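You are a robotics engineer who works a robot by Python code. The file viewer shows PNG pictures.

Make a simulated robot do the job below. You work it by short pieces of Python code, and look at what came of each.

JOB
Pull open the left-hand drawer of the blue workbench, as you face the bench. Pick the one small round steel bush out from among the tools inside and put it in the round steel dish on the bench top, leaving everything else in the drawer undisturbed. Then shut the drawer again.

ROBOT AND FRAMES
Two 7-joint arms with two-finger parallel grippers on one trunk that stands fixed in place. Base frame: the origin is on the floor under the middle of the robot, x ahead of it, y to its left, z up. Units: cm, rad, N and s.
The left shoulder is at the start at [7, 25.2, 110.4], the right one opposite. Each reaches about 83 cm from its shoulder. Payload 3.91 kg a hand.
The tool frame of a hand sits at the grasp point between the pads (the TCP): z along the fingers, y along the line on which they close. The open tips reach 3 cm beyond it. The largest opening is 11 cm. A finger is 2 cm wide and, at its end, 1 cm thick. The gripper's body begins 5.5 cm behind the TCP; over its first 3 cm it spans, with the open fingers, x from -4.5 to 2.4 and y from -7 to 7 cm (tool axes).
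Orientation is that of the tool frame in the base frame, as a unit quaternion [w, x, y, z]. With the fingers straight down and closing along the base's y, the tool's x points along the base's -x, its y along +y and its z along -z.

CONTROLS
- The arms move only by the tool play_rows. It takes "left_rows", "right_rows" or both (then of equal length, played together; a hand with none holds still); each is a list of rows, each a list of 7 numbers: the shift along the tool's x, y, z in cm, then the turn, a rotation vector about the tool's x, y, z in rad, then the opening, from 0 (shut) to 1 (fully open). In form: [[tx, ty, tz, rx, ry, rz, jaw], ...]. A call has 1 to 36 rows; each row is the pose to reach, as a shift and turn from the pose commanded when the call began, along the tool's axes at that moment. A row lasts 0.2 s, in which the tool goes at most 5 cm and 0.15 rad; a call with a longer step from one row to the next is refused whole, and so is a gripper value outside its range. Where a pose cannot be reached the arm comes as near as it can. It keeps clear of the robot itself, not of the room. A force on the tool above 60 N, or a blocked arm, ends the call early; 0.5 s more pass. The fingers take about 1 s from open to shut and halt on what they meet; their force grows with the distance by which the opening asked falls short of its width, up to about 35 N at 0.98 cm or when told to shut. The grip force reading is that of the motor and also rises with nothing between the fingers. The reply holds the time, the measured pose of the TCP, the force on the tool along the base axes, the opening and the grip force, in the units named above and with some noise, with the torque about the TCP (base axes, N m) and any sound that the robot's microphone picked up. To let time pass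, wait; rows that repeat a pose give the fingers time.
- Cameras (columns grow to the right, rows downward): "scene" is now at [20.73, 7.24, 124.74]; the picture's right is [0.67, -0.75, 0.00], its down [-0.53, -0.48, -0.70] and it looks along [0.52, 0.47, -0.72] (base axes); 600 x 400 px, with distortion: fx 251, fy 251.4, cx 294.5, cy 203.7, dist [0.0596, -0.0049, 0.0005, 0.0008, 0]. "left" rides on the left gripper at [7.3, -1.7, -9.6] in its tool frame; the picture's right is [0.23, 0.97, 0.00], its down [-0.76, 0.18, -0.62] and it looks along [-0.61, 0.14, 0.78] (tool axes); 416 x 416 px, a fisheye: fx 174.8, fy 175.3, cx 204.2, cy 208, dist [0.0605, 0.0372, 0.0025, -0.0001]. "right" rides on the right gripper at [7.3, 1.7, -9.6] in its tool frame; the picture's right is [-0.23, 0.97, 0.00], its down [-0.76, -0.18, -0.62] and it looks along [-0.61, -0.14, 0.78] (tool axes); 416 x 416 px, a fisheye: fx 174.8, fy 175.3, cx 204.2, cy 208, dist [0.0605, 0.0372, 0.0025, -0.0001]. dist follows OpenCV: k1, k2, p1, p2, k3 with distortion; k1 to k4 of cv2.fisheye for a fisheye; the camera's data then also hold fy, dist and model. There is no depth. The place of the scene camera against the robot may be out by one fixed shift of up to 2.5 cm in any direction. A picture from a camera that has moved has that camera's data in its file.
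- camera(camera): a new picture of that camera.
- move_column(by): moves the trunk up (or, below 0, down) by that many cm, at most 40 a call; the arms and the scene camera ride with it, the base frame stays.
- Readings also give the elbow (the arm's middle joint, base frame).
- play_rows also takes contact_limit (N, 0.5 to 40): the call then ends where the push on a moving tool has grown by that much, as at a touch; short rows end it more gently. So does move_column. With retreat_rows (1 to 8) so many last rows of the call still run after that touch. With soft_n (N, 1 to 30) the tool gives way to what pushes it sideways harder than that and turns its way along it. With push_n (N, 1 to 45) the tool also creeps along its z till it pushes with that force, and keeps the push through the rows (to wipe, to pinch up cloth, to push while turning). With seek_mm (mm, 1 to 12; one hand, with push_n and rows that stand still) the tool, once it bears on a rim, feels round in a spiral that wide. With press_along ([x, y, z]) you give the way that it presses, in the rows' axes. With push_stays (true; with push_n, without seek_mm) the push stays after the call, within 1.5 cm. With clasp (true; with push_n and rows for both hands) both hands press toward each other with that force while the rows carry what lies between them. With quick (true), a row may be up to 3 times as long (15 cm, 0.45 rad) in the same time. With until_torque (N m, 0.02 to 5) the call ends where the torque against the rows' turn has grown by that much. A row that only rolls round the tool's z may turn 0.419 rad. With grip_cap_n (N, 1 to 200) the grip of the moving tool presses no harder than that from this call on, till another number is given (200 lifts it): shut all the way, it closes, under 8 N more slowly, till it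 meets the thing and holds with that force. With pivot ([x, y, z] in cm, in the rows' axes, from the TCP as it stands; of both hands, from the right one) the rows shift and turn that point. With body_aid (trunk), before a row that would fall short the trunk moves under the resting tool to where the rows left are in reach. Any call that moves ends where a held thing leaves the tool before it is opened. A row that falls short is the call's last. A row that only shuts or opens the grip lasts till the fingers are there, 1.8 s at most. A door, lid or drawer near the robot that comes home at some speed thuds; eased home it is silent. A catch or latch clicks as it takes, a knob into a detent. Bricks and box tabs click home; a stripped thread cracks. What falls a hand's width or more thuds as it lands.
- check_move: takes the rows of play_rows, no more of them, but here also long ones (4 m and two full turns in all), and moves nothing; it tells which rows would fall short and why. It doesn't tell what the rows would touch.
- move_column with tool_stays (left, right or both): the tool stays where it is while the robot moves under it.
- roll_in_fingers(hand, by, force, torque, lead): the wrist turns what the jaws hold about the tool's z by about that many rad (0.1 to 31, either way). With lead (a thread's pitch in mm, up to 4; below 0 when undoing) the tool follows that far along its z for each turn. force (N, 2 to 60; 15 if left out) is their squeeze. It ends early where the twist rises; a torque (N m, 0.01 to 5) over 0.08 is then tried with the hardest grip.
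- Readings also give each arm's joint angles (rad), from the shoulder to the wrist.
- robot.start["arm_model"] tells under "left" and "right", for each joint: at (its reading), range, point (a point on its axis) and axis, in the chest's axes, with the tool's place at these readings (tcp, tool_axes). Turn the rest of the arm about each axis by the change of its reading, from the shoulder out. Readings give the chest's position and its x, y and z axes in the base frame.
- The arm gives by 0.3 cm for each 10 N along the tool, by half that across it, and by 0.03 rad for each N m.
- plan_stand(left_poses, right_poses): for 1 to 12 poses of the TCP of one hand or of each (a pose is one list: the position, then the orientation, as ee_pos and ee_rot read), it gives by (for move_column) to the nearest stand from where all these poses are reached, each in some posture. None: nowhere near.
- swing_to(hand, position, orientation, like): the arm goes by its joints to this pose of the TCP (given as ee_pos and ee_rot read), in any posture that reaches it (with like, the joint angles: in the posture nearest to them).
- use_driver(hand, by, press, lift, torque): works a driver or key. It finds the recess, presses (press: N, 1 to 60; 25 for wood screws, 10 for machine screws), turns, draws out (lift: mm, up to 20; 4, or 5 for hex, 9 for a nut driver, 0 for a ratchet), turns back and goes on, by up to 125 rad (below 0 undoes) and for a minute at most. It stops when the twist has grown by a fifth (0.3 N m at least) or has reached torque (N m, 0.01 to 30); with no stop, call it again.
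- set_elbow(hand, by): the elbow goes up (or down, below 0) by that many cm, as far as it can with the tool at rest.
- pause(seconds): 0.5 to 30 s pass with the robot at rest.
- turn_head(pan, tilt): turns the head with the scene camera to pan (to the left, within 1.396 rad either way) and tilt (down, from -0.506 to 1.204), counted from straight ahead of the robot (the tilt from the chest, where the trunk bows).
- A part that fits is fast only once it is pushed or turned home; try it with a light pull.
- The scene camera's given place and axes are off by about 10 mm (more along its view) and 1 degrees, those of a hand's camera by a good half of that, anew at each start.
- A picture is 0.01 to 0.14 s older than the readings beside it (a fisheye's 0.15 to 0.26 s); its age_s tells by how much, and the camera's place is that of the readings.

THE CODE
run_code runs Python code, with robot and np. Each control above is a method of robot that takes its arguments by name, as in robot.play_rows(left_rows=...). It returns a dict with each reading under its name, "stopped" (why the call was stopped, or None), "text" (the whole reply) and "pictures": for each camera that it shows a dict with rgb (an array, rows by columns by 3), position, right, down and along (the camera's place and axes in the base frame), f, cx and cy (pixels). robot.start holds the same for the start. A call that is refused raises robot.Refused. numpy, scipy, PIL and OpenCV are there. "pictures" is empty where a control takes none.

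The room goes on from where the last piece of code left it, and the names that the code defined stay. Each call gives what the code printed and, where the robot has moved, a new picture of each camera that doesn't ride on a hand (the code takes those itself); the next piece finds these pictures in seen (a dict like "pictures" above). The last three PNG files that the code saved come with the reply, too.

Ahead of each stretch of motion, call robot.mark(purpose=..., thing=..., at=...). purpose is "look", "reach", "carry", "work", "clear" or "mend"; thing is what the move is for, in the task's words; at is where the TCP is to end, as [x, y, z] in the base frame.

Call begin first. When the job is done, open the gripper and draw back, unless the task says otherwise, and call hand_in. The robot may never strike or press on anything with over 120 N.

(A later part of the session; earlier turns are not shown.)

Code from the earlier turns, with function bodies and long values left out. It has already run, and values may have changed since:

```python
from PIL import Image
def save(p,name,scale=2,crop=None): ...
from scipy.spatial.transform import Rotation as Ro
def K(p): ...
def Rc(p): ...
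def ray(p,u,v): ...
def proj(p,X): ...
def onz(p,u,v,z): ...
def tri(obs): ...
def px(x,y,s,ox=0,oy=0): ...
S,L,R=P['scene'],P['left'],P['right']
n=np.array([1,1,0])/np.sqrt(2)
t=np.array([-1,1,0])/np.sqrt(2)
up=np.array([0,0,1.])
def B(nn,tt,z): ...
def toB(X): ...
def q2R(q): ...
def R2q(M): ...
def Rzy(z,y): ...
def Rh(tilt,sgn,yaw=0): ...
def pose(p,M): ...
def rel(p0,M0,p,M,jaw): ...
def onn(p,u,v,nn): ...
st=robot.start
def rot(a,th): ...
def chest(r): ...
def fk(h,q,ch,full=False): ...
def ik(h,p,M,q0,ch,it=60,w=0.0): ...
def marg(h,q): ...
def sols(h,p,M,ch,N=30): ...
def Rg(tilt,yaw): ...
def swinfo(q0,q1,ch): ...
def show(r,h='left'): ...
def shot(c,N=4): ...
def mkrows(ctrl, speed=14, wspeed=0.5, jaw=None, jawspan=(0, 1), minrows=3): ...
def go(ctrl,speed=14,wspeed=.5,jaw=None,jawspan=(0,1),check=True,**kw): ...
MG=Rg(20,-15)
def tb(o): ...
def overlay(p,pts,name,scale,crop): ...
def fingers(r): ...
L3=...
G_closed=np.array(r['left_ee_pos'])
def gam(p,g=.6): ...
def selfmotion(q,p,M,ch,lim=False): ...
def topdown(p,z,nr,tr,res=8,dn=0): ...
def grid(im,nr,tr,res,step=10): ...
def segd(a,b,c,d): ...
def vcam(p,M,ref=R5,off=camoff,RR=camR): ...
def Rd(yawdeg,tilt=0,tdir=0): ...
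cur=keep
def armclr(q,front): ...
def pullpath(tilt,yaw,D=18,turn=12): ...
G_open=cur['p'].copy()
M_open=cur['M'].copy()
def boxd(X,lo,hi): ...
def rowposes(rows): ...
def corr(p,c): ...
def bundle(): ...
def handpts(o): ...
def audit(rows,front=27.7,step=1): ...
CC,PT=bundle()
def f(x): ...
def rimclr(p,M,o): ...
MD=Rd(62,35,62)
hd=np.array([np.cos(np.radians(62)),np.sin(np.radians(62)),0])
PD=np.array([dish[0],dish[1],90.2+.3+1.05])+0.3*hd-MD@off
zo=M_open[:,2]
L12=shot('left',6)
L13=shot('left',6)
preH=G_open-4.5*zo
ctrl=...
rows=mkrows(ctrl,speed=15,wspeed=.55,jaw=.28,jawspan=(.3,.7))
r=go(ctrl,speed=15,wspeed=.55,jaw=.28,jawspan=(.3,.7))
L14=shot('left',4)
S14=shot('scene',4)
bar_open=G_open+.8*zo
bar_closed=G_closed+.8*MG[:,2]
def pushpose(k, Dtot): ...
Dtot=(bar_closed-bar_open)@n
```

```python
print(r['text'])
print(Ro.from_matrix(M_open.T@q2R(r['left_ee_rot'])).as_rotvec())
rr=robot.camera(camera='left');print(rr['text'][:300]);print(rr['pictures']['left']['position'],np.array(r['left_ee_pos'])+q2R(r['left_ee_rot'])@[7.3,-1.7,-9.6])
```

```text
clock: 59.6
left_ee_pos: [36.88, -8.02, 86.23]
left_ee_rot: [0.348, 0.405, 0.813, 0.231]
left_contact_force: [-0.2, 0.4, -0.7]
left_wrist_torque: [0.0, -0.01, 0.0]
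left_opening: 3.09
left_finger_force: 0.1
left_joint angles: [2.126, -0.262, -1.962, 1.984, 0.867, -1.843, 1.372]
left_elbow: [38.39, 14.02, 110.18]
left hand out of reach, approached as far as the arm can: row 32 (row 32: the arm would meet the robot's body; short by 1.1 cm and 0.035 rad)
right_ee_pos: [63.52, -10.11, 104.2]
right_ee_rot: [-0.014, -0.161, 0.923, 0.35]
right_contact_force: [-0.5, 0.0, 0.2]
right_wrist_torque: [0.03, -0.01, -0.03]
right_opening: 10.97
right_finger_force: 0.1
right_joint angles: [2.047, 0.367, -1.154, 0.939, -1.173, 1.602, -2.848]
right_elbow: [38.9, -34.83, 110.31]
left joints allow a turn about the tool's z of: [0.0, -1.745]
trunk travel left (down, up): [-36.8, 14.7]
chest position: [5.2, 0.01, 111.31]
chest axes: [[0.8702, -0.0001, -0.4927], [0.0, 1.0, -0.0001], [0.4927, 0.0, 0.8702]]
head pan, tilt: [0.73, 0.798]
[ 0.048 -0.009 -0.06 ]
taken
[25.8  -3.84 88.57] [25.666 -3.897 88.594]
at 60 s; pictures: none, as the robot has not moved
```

```python
cur['p']=np.array(r['left_ee_pos']);cur['M']=q2R(r['left_ee_rot'])
print(robot.check_move(left_rows=[[0,0,0,0,0,0,.28]])['text'])
MO=Rg(48,-30);GO=bar_open-.8*MO[:,2]
rows=mkrows([(GO-4.6*MO[:,2],MO),(GO-4.2*MO[:,2],MO),(GO,MO)],speed=5)
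for p,M,o in rowposes(rows): print((M.T@(bar_open-p)).round(2))
audit(rows,step=4)
print(robot.check_move(left_rows=rows)['text'])
```

```text
every row is in reach
[ 0.29 -1.77  7.44]
[ 0.24 -1.47  7.09]
[ 0.16 -1.01  6.5 ]
[ 0.09 -0.53  5.73]
[ 0.04 -0.22  4.88]
[ 0.01 -0.07  3.98]
[ 0.   -0.02  3.07]
[ 0.   -0.    2.16]
[ 0.   -0.    1.41]
[ 0.   -0.    0.95]
[ 0.  -0.   0.8]
0 [ 20.4 -31.8  86.1] front 3.3 top 49.0 floor 7.4
4 [ 20.9 -32.7  83.3] front 2.8 top 48.6 floor 4.6
8 [ 22.8 -34.4  80.9] front 0.9 top 47.0 floor 2.2
10 [ 23.1 -34.7  80.5] front 0.6 top 46.7 floor 1.8
every row is in reach
at 60 s; pictures: scene
```

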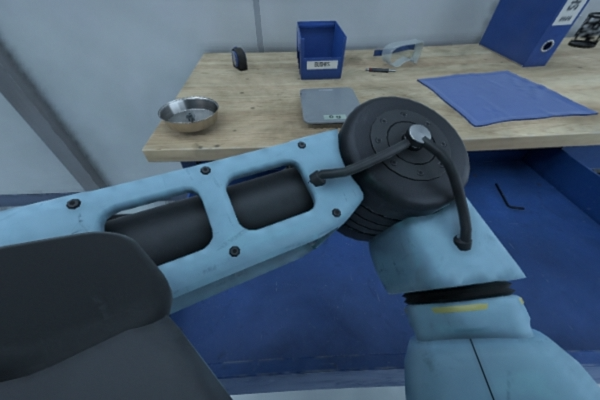

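```python
def show(r,h='left'):
    print(r['stopped'],'| B',toB(r[h+'_ee_pos']).round(2),'F(n,t,z)',toB(r[h+'_contact_force']).round(1),'T',r[h+'_wrist_torque'],'open',r[h+'_opening'],'grip',r[h+'_finger_force'],'\n q',r[h+'_joint angles'],'elbow',r[h+'_elbow'],'clock',r['clock'],[(k,r[k]) for k in r if k not in st and k not in('text','pictures')])
GO=bar_open-1.0*MO[:,2]
robot.mark(purpose='reach',thing='handle of the left-hand drawer',at=[float(x) for x in GO])
r=go([(GO-4.4*MO[:,2],MO),(GO-4.0*MO[:,2],MO),(GO,MO)],speed=5,contact_limit=4)
err=np.array(r['left_ee_pos'])-GO;print(err)
if not r['stopped'] and np.linalg.norm(err)<.5:
    r=robot.play_rows(left_rows=[[0,0,0,0,0,0,0]],grip_cap_n=20);cur['jaw']=0;show(r)
def pushpose(k):
    f=np.clip((k-4)/32,0,1);M=Rg(48-28*f,-30+14*f);b=bar_open+(bar_closed-bar_open)*k/Dtot
    return b-1.0*M[:,2],M
N=36;kk=np.arange(N)+.5;v=np.minimum(1,np.minimum(kk,N-kk)/5.);ks=np.cumsum(v)/v.sum()*(Dtot-4)
rows=[rel(cur['p'],cur['M'],*pushpose(k),0) for k in ks]
print(robot.check_move(left_rows=rows)['text'])
L15=shot('left',4);save(gam(L15,.8),'a.png',2)
```

```text
None | B [ 23.1  -34.87  80.79] F(n,t,z) [ 0.  -0.6  0.1] T [-0.01, -0.01, 0.01] open 3.09 grip 0.1 
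 q [2.025, -0.218, -2.073, 1.859, 0.686, -1.705, 1.26] elbow [38.82, 15.37, 106.75] clock 63.0 [("left joints allow a turn about the tool's z of", [0.349, -2.967])]
[ 0.245 -0.146  0.173]
None | B [ 23.07 -34.87  80.74] F(n,t,z) [-3.5 -0.3  1.5] T [-0.12, -0.12, 0.19] open 1.23 grip 18.6 
 q [2.023, -0.218, -2.073, 1.857, 0.682, -1.705, 1.267] elbow [38.58, 15.36, 106.55] clock 64.2 [('left_mean force', [-0.45, -0.6, 0.01]), ('right_mean force', [0.01, 0.0, 0.06]), ("left joints allow a turn about the tool's z of", [0.349, -2.967])]
every row is in reach
at 64 s; pictures: scene, a.png
```

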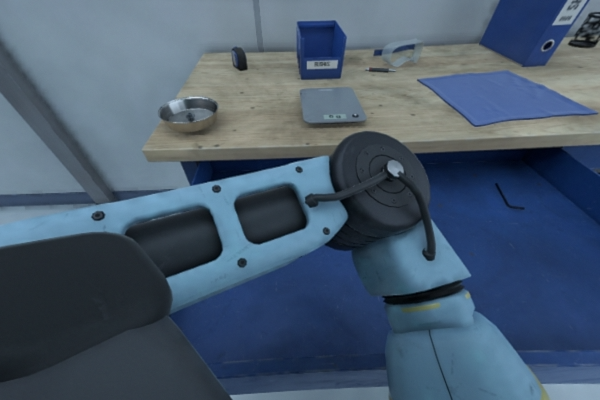

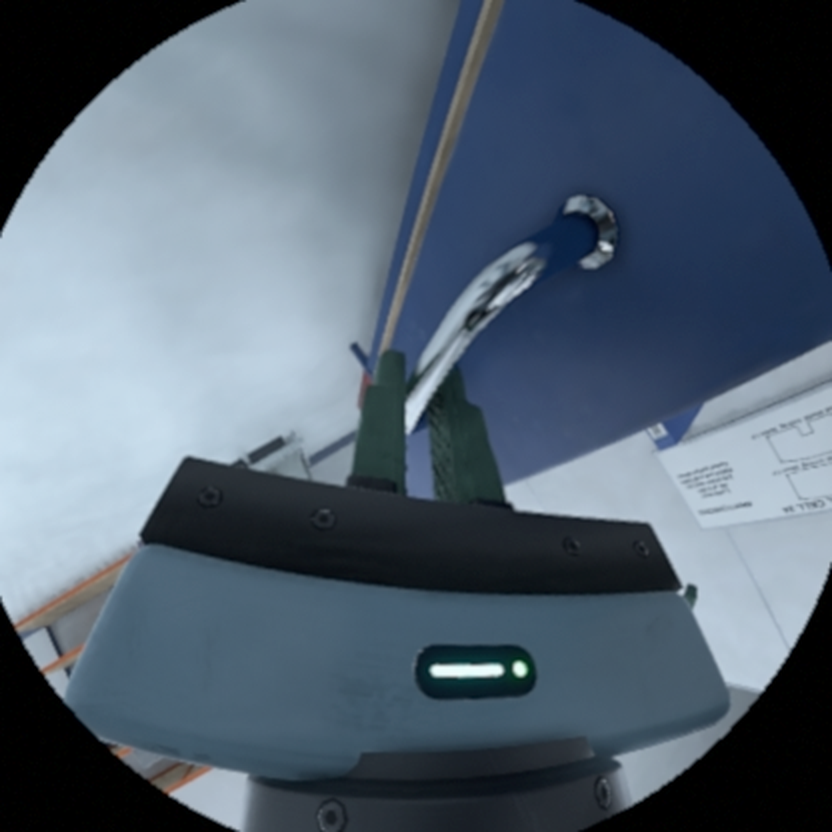

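```python
pe,Me=pushpose(Dtot)
robot.mark(purpose='work',thing='left-hand drawer',at=[float(x) for x in pe])
r=robot.play_rows(left_rows=rows);show(r)
cur['p'],cur['M']=pushpose(Dtot-4);print(np.array(r['left_ee_pos'])-cur['p'])
L16=shot('left',4);save(gam(L16,.8),'a.png',2)
```

```text
None | B [ 70.41 -35.19  80.2 ] F(n,t,z) [-3.5  5.7  0.3] T [-0.14, -0.1, 0.1] open 1.12 grip 19.4 
 q [1.929, 0.304, -2.126, 1.103, 0.278, -1.154, 0.637] elbow [38.68, 32.65, 103.31] clock 71.6 [("left joints allow a turn about the tool's z of", [3.84, -3.665])]
[ 0.25  -0.083 -0.15 ]
at 72 s; pictures: scene, a.png
```

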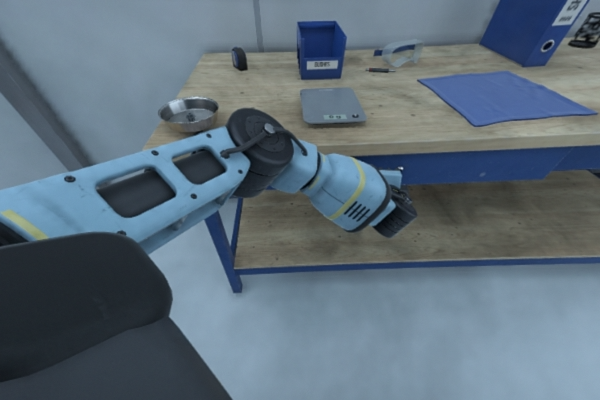

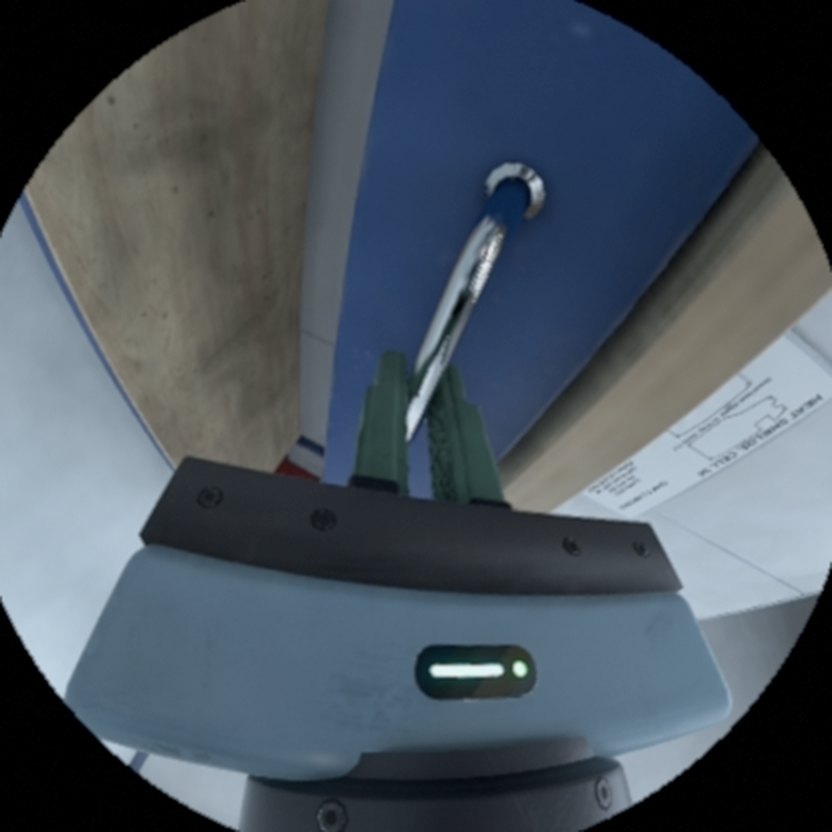

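```python
tgt=cur['p']+5.0*n+0.12*t
robot.mark(purpose='work',thing='left-hand drawer',at=[float(x) for x in pe])
r=go([(tgt,cur['M'])],speed=2,contact_limit=9)
print(toB(G_closed))
L17=shot('left',4);S17=shot('scene',6)
Image.fromarray(np.hstack([gam(L3,.7)['rgb'],gam(L17,.7)['rgb']])).resize((1664,832),Image.LANCZOS).save('a.png')
Image.fromarray(np.vstack([gam(S,.7)['rgb'][135:200,340:600],gam(S17,.7)['rgb'][135:200,340:600]])).resize((1300,650),Image.LANCZOS).save('b.png')
```

```text
stopped in row 14 (left hand): the force on the tool changed by as much as was asked; the commanded pose now lies on the row's line, as far along as the tool got | B [ 74.14 -35.19  80.24] F(n,t,z) [-1.7  1.6 -0.2] T [-0.07, -0.07, 0.04] open 1.12 grip 19.5 
 q [1.915, 0.291, -2.133, 0.955, 0.291, -1.019, 0.613] elbow [38.66, 32.26, 103.29] clock 74.9 [("left joints allow a turn about the tool's z of", [3.84, -3.491]), ('heard', 'click'), ('stopped in row 14 (left hand)', "the force on the tool changed by as much as was asked; the commanded pose now lies on the row's line, as far along as the tool got")]
[ 74.472 -35.03   80.29 ]
at 75 s; pictures: scene, a.png, b.png
```

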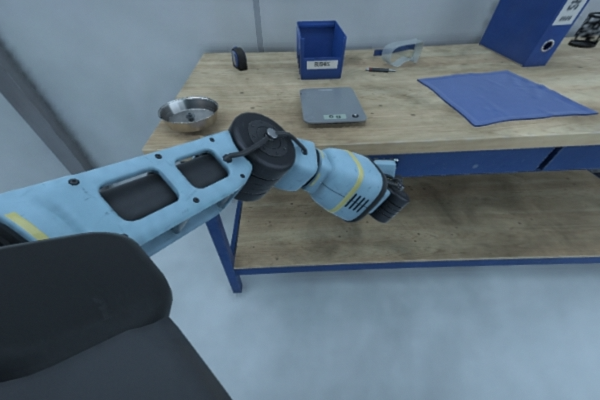

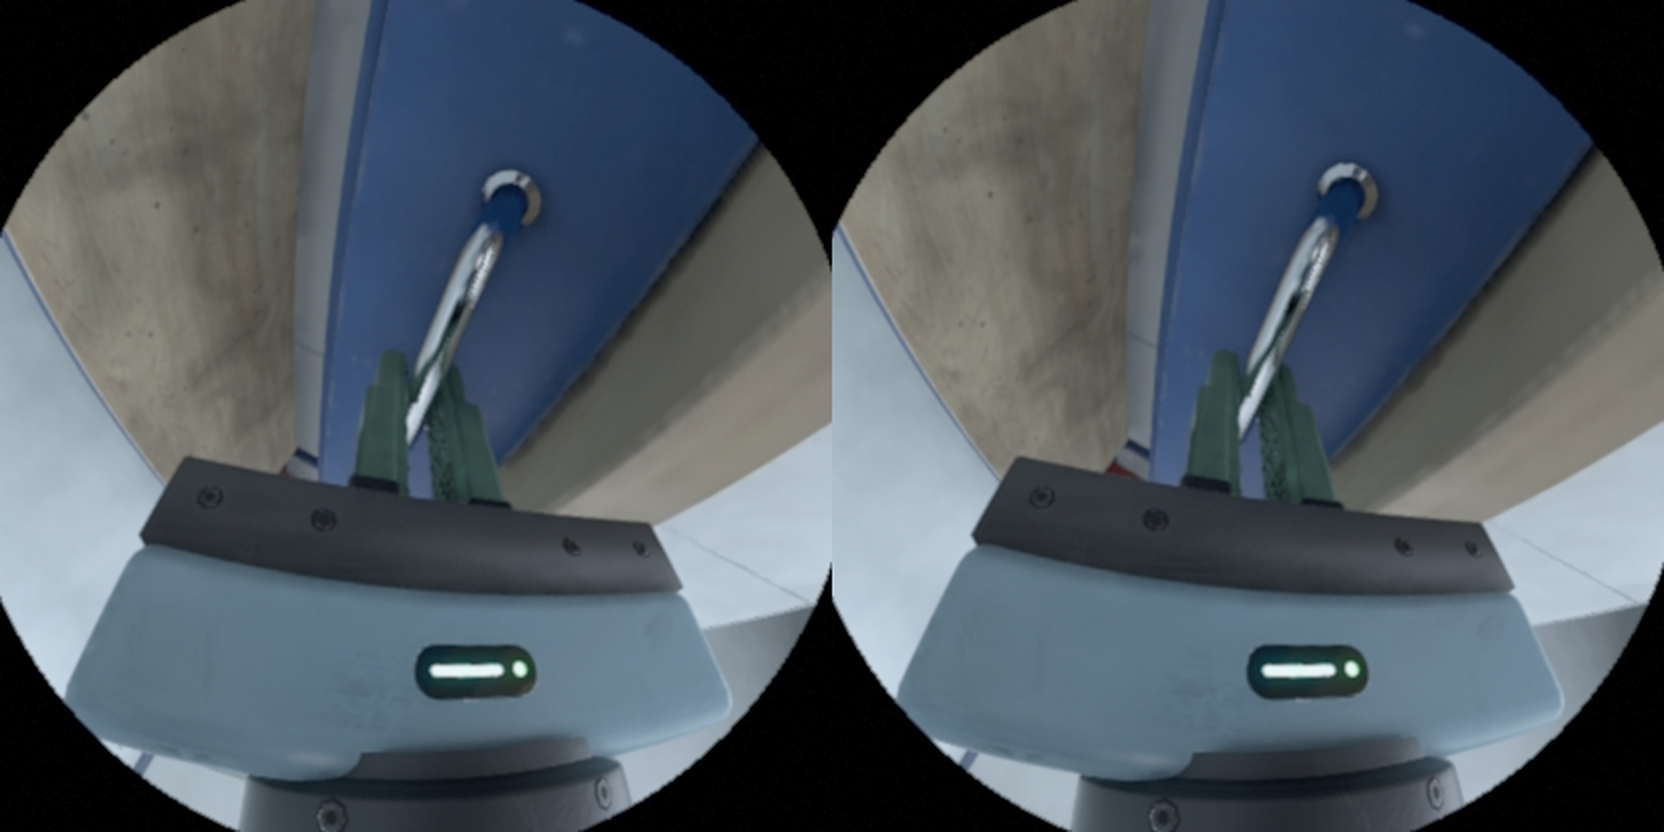

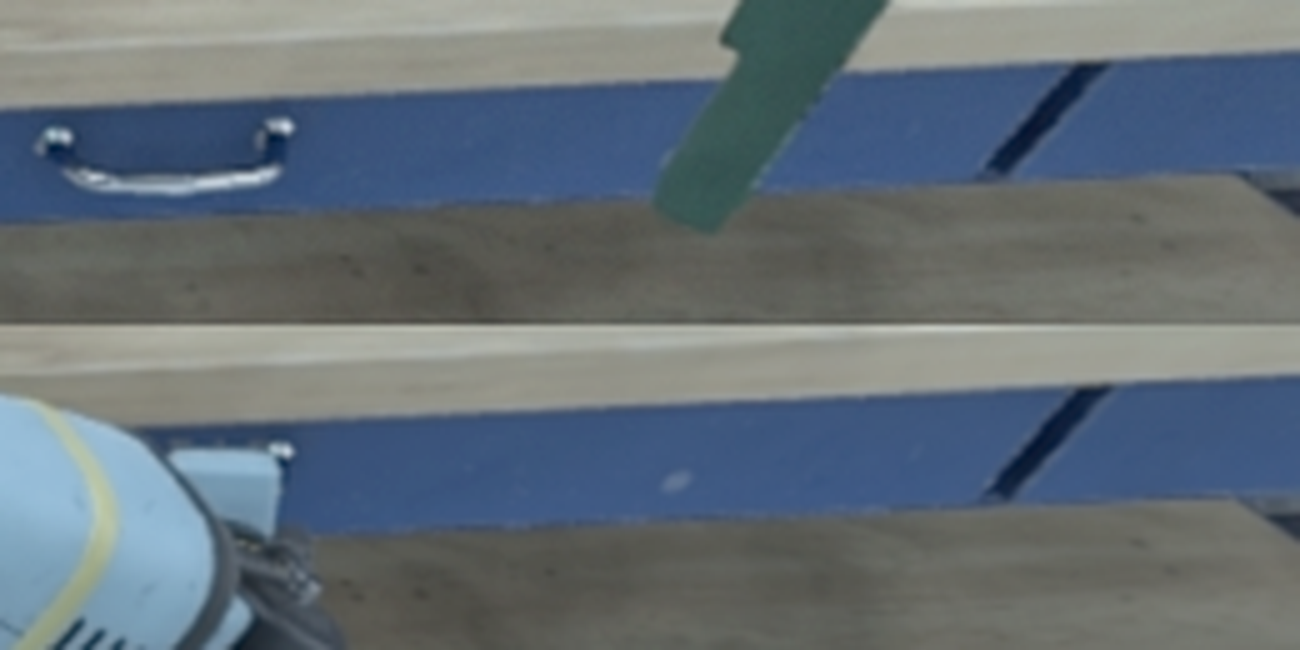

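```python
end=cur['p']-18*cur['M'][:,2]
robot.mark(purpose='clear',thing='handle of the left-hand drawer',at=[float(x) for x in end])
r=robot.play_rows(left_rows=[[0,0,0,0,0,0,.3]]);cur['jaw']=.3
r=go([(end,cur['M'])],speed=11,jaw=1.0,jawspan=(.35,1))
S18=shot('scene',6);L18=shot('left',4);R18=shot('right',4)
save(gam(R18,.8),'a.png',2);save(gam(L18,.8),'b.png',2);save(S18,'c.png',8,(140,80,240,150))
```

```text
None | B [ 57.94 -30.18  86.47] F(n,t,z) [-0.1 -0.4 -1.2] T [0.0, 0.01, -0.04] open 10.73 grip 0.1 
 q [2.084, 0.421, -2.115, 1.765, 0.314, -1.635, 0.705] elbow [38.75, 36.54, 108.42] clock 78.1 [("left joints allow a turn about the tool's z of", [4.014, -3.665])]
at 78 s; pictures: scene, a.png, b.png, c.png
```

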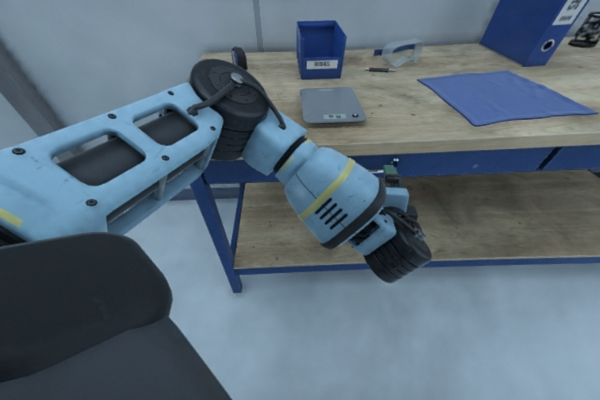

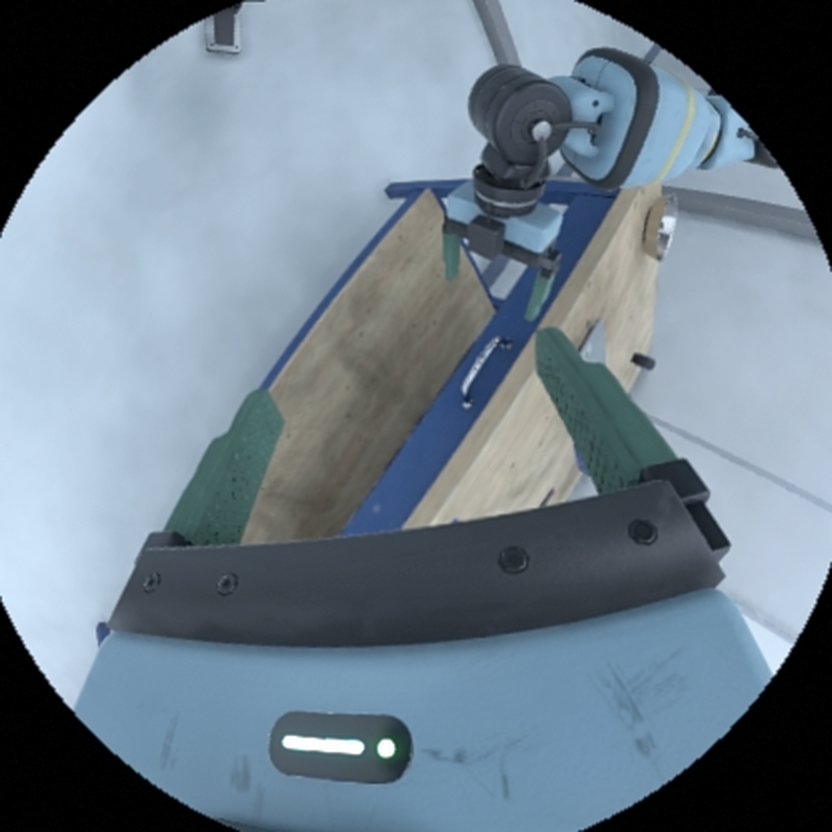

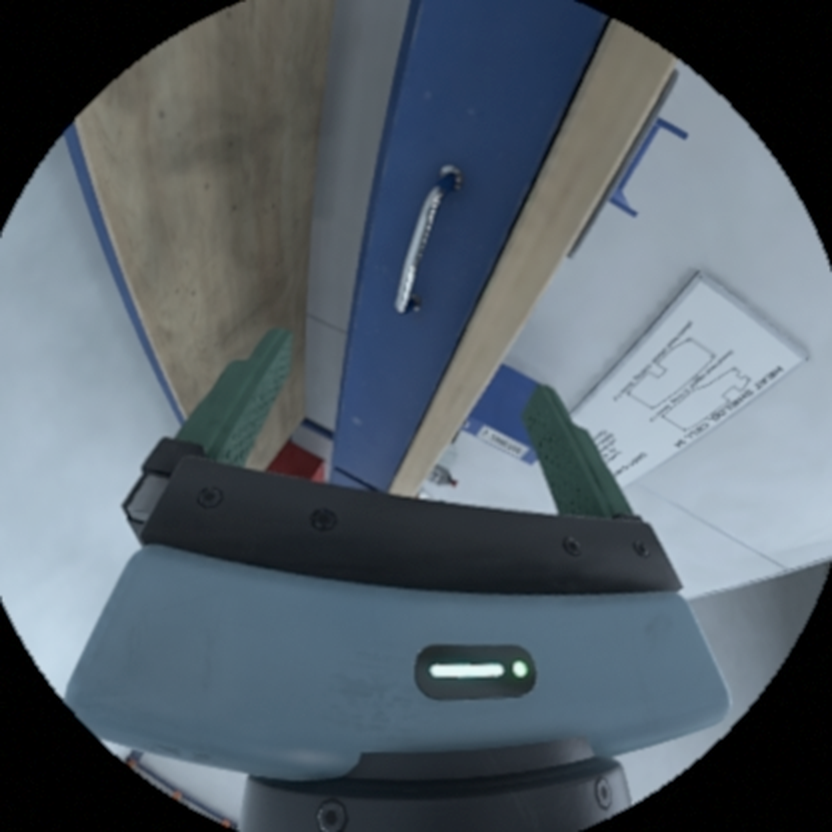

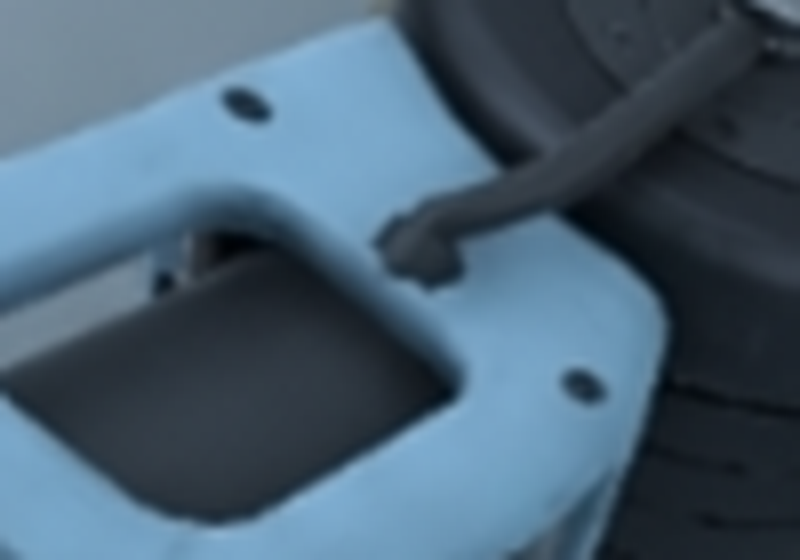

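Request:
hand_in()

```text
Handed in.
```

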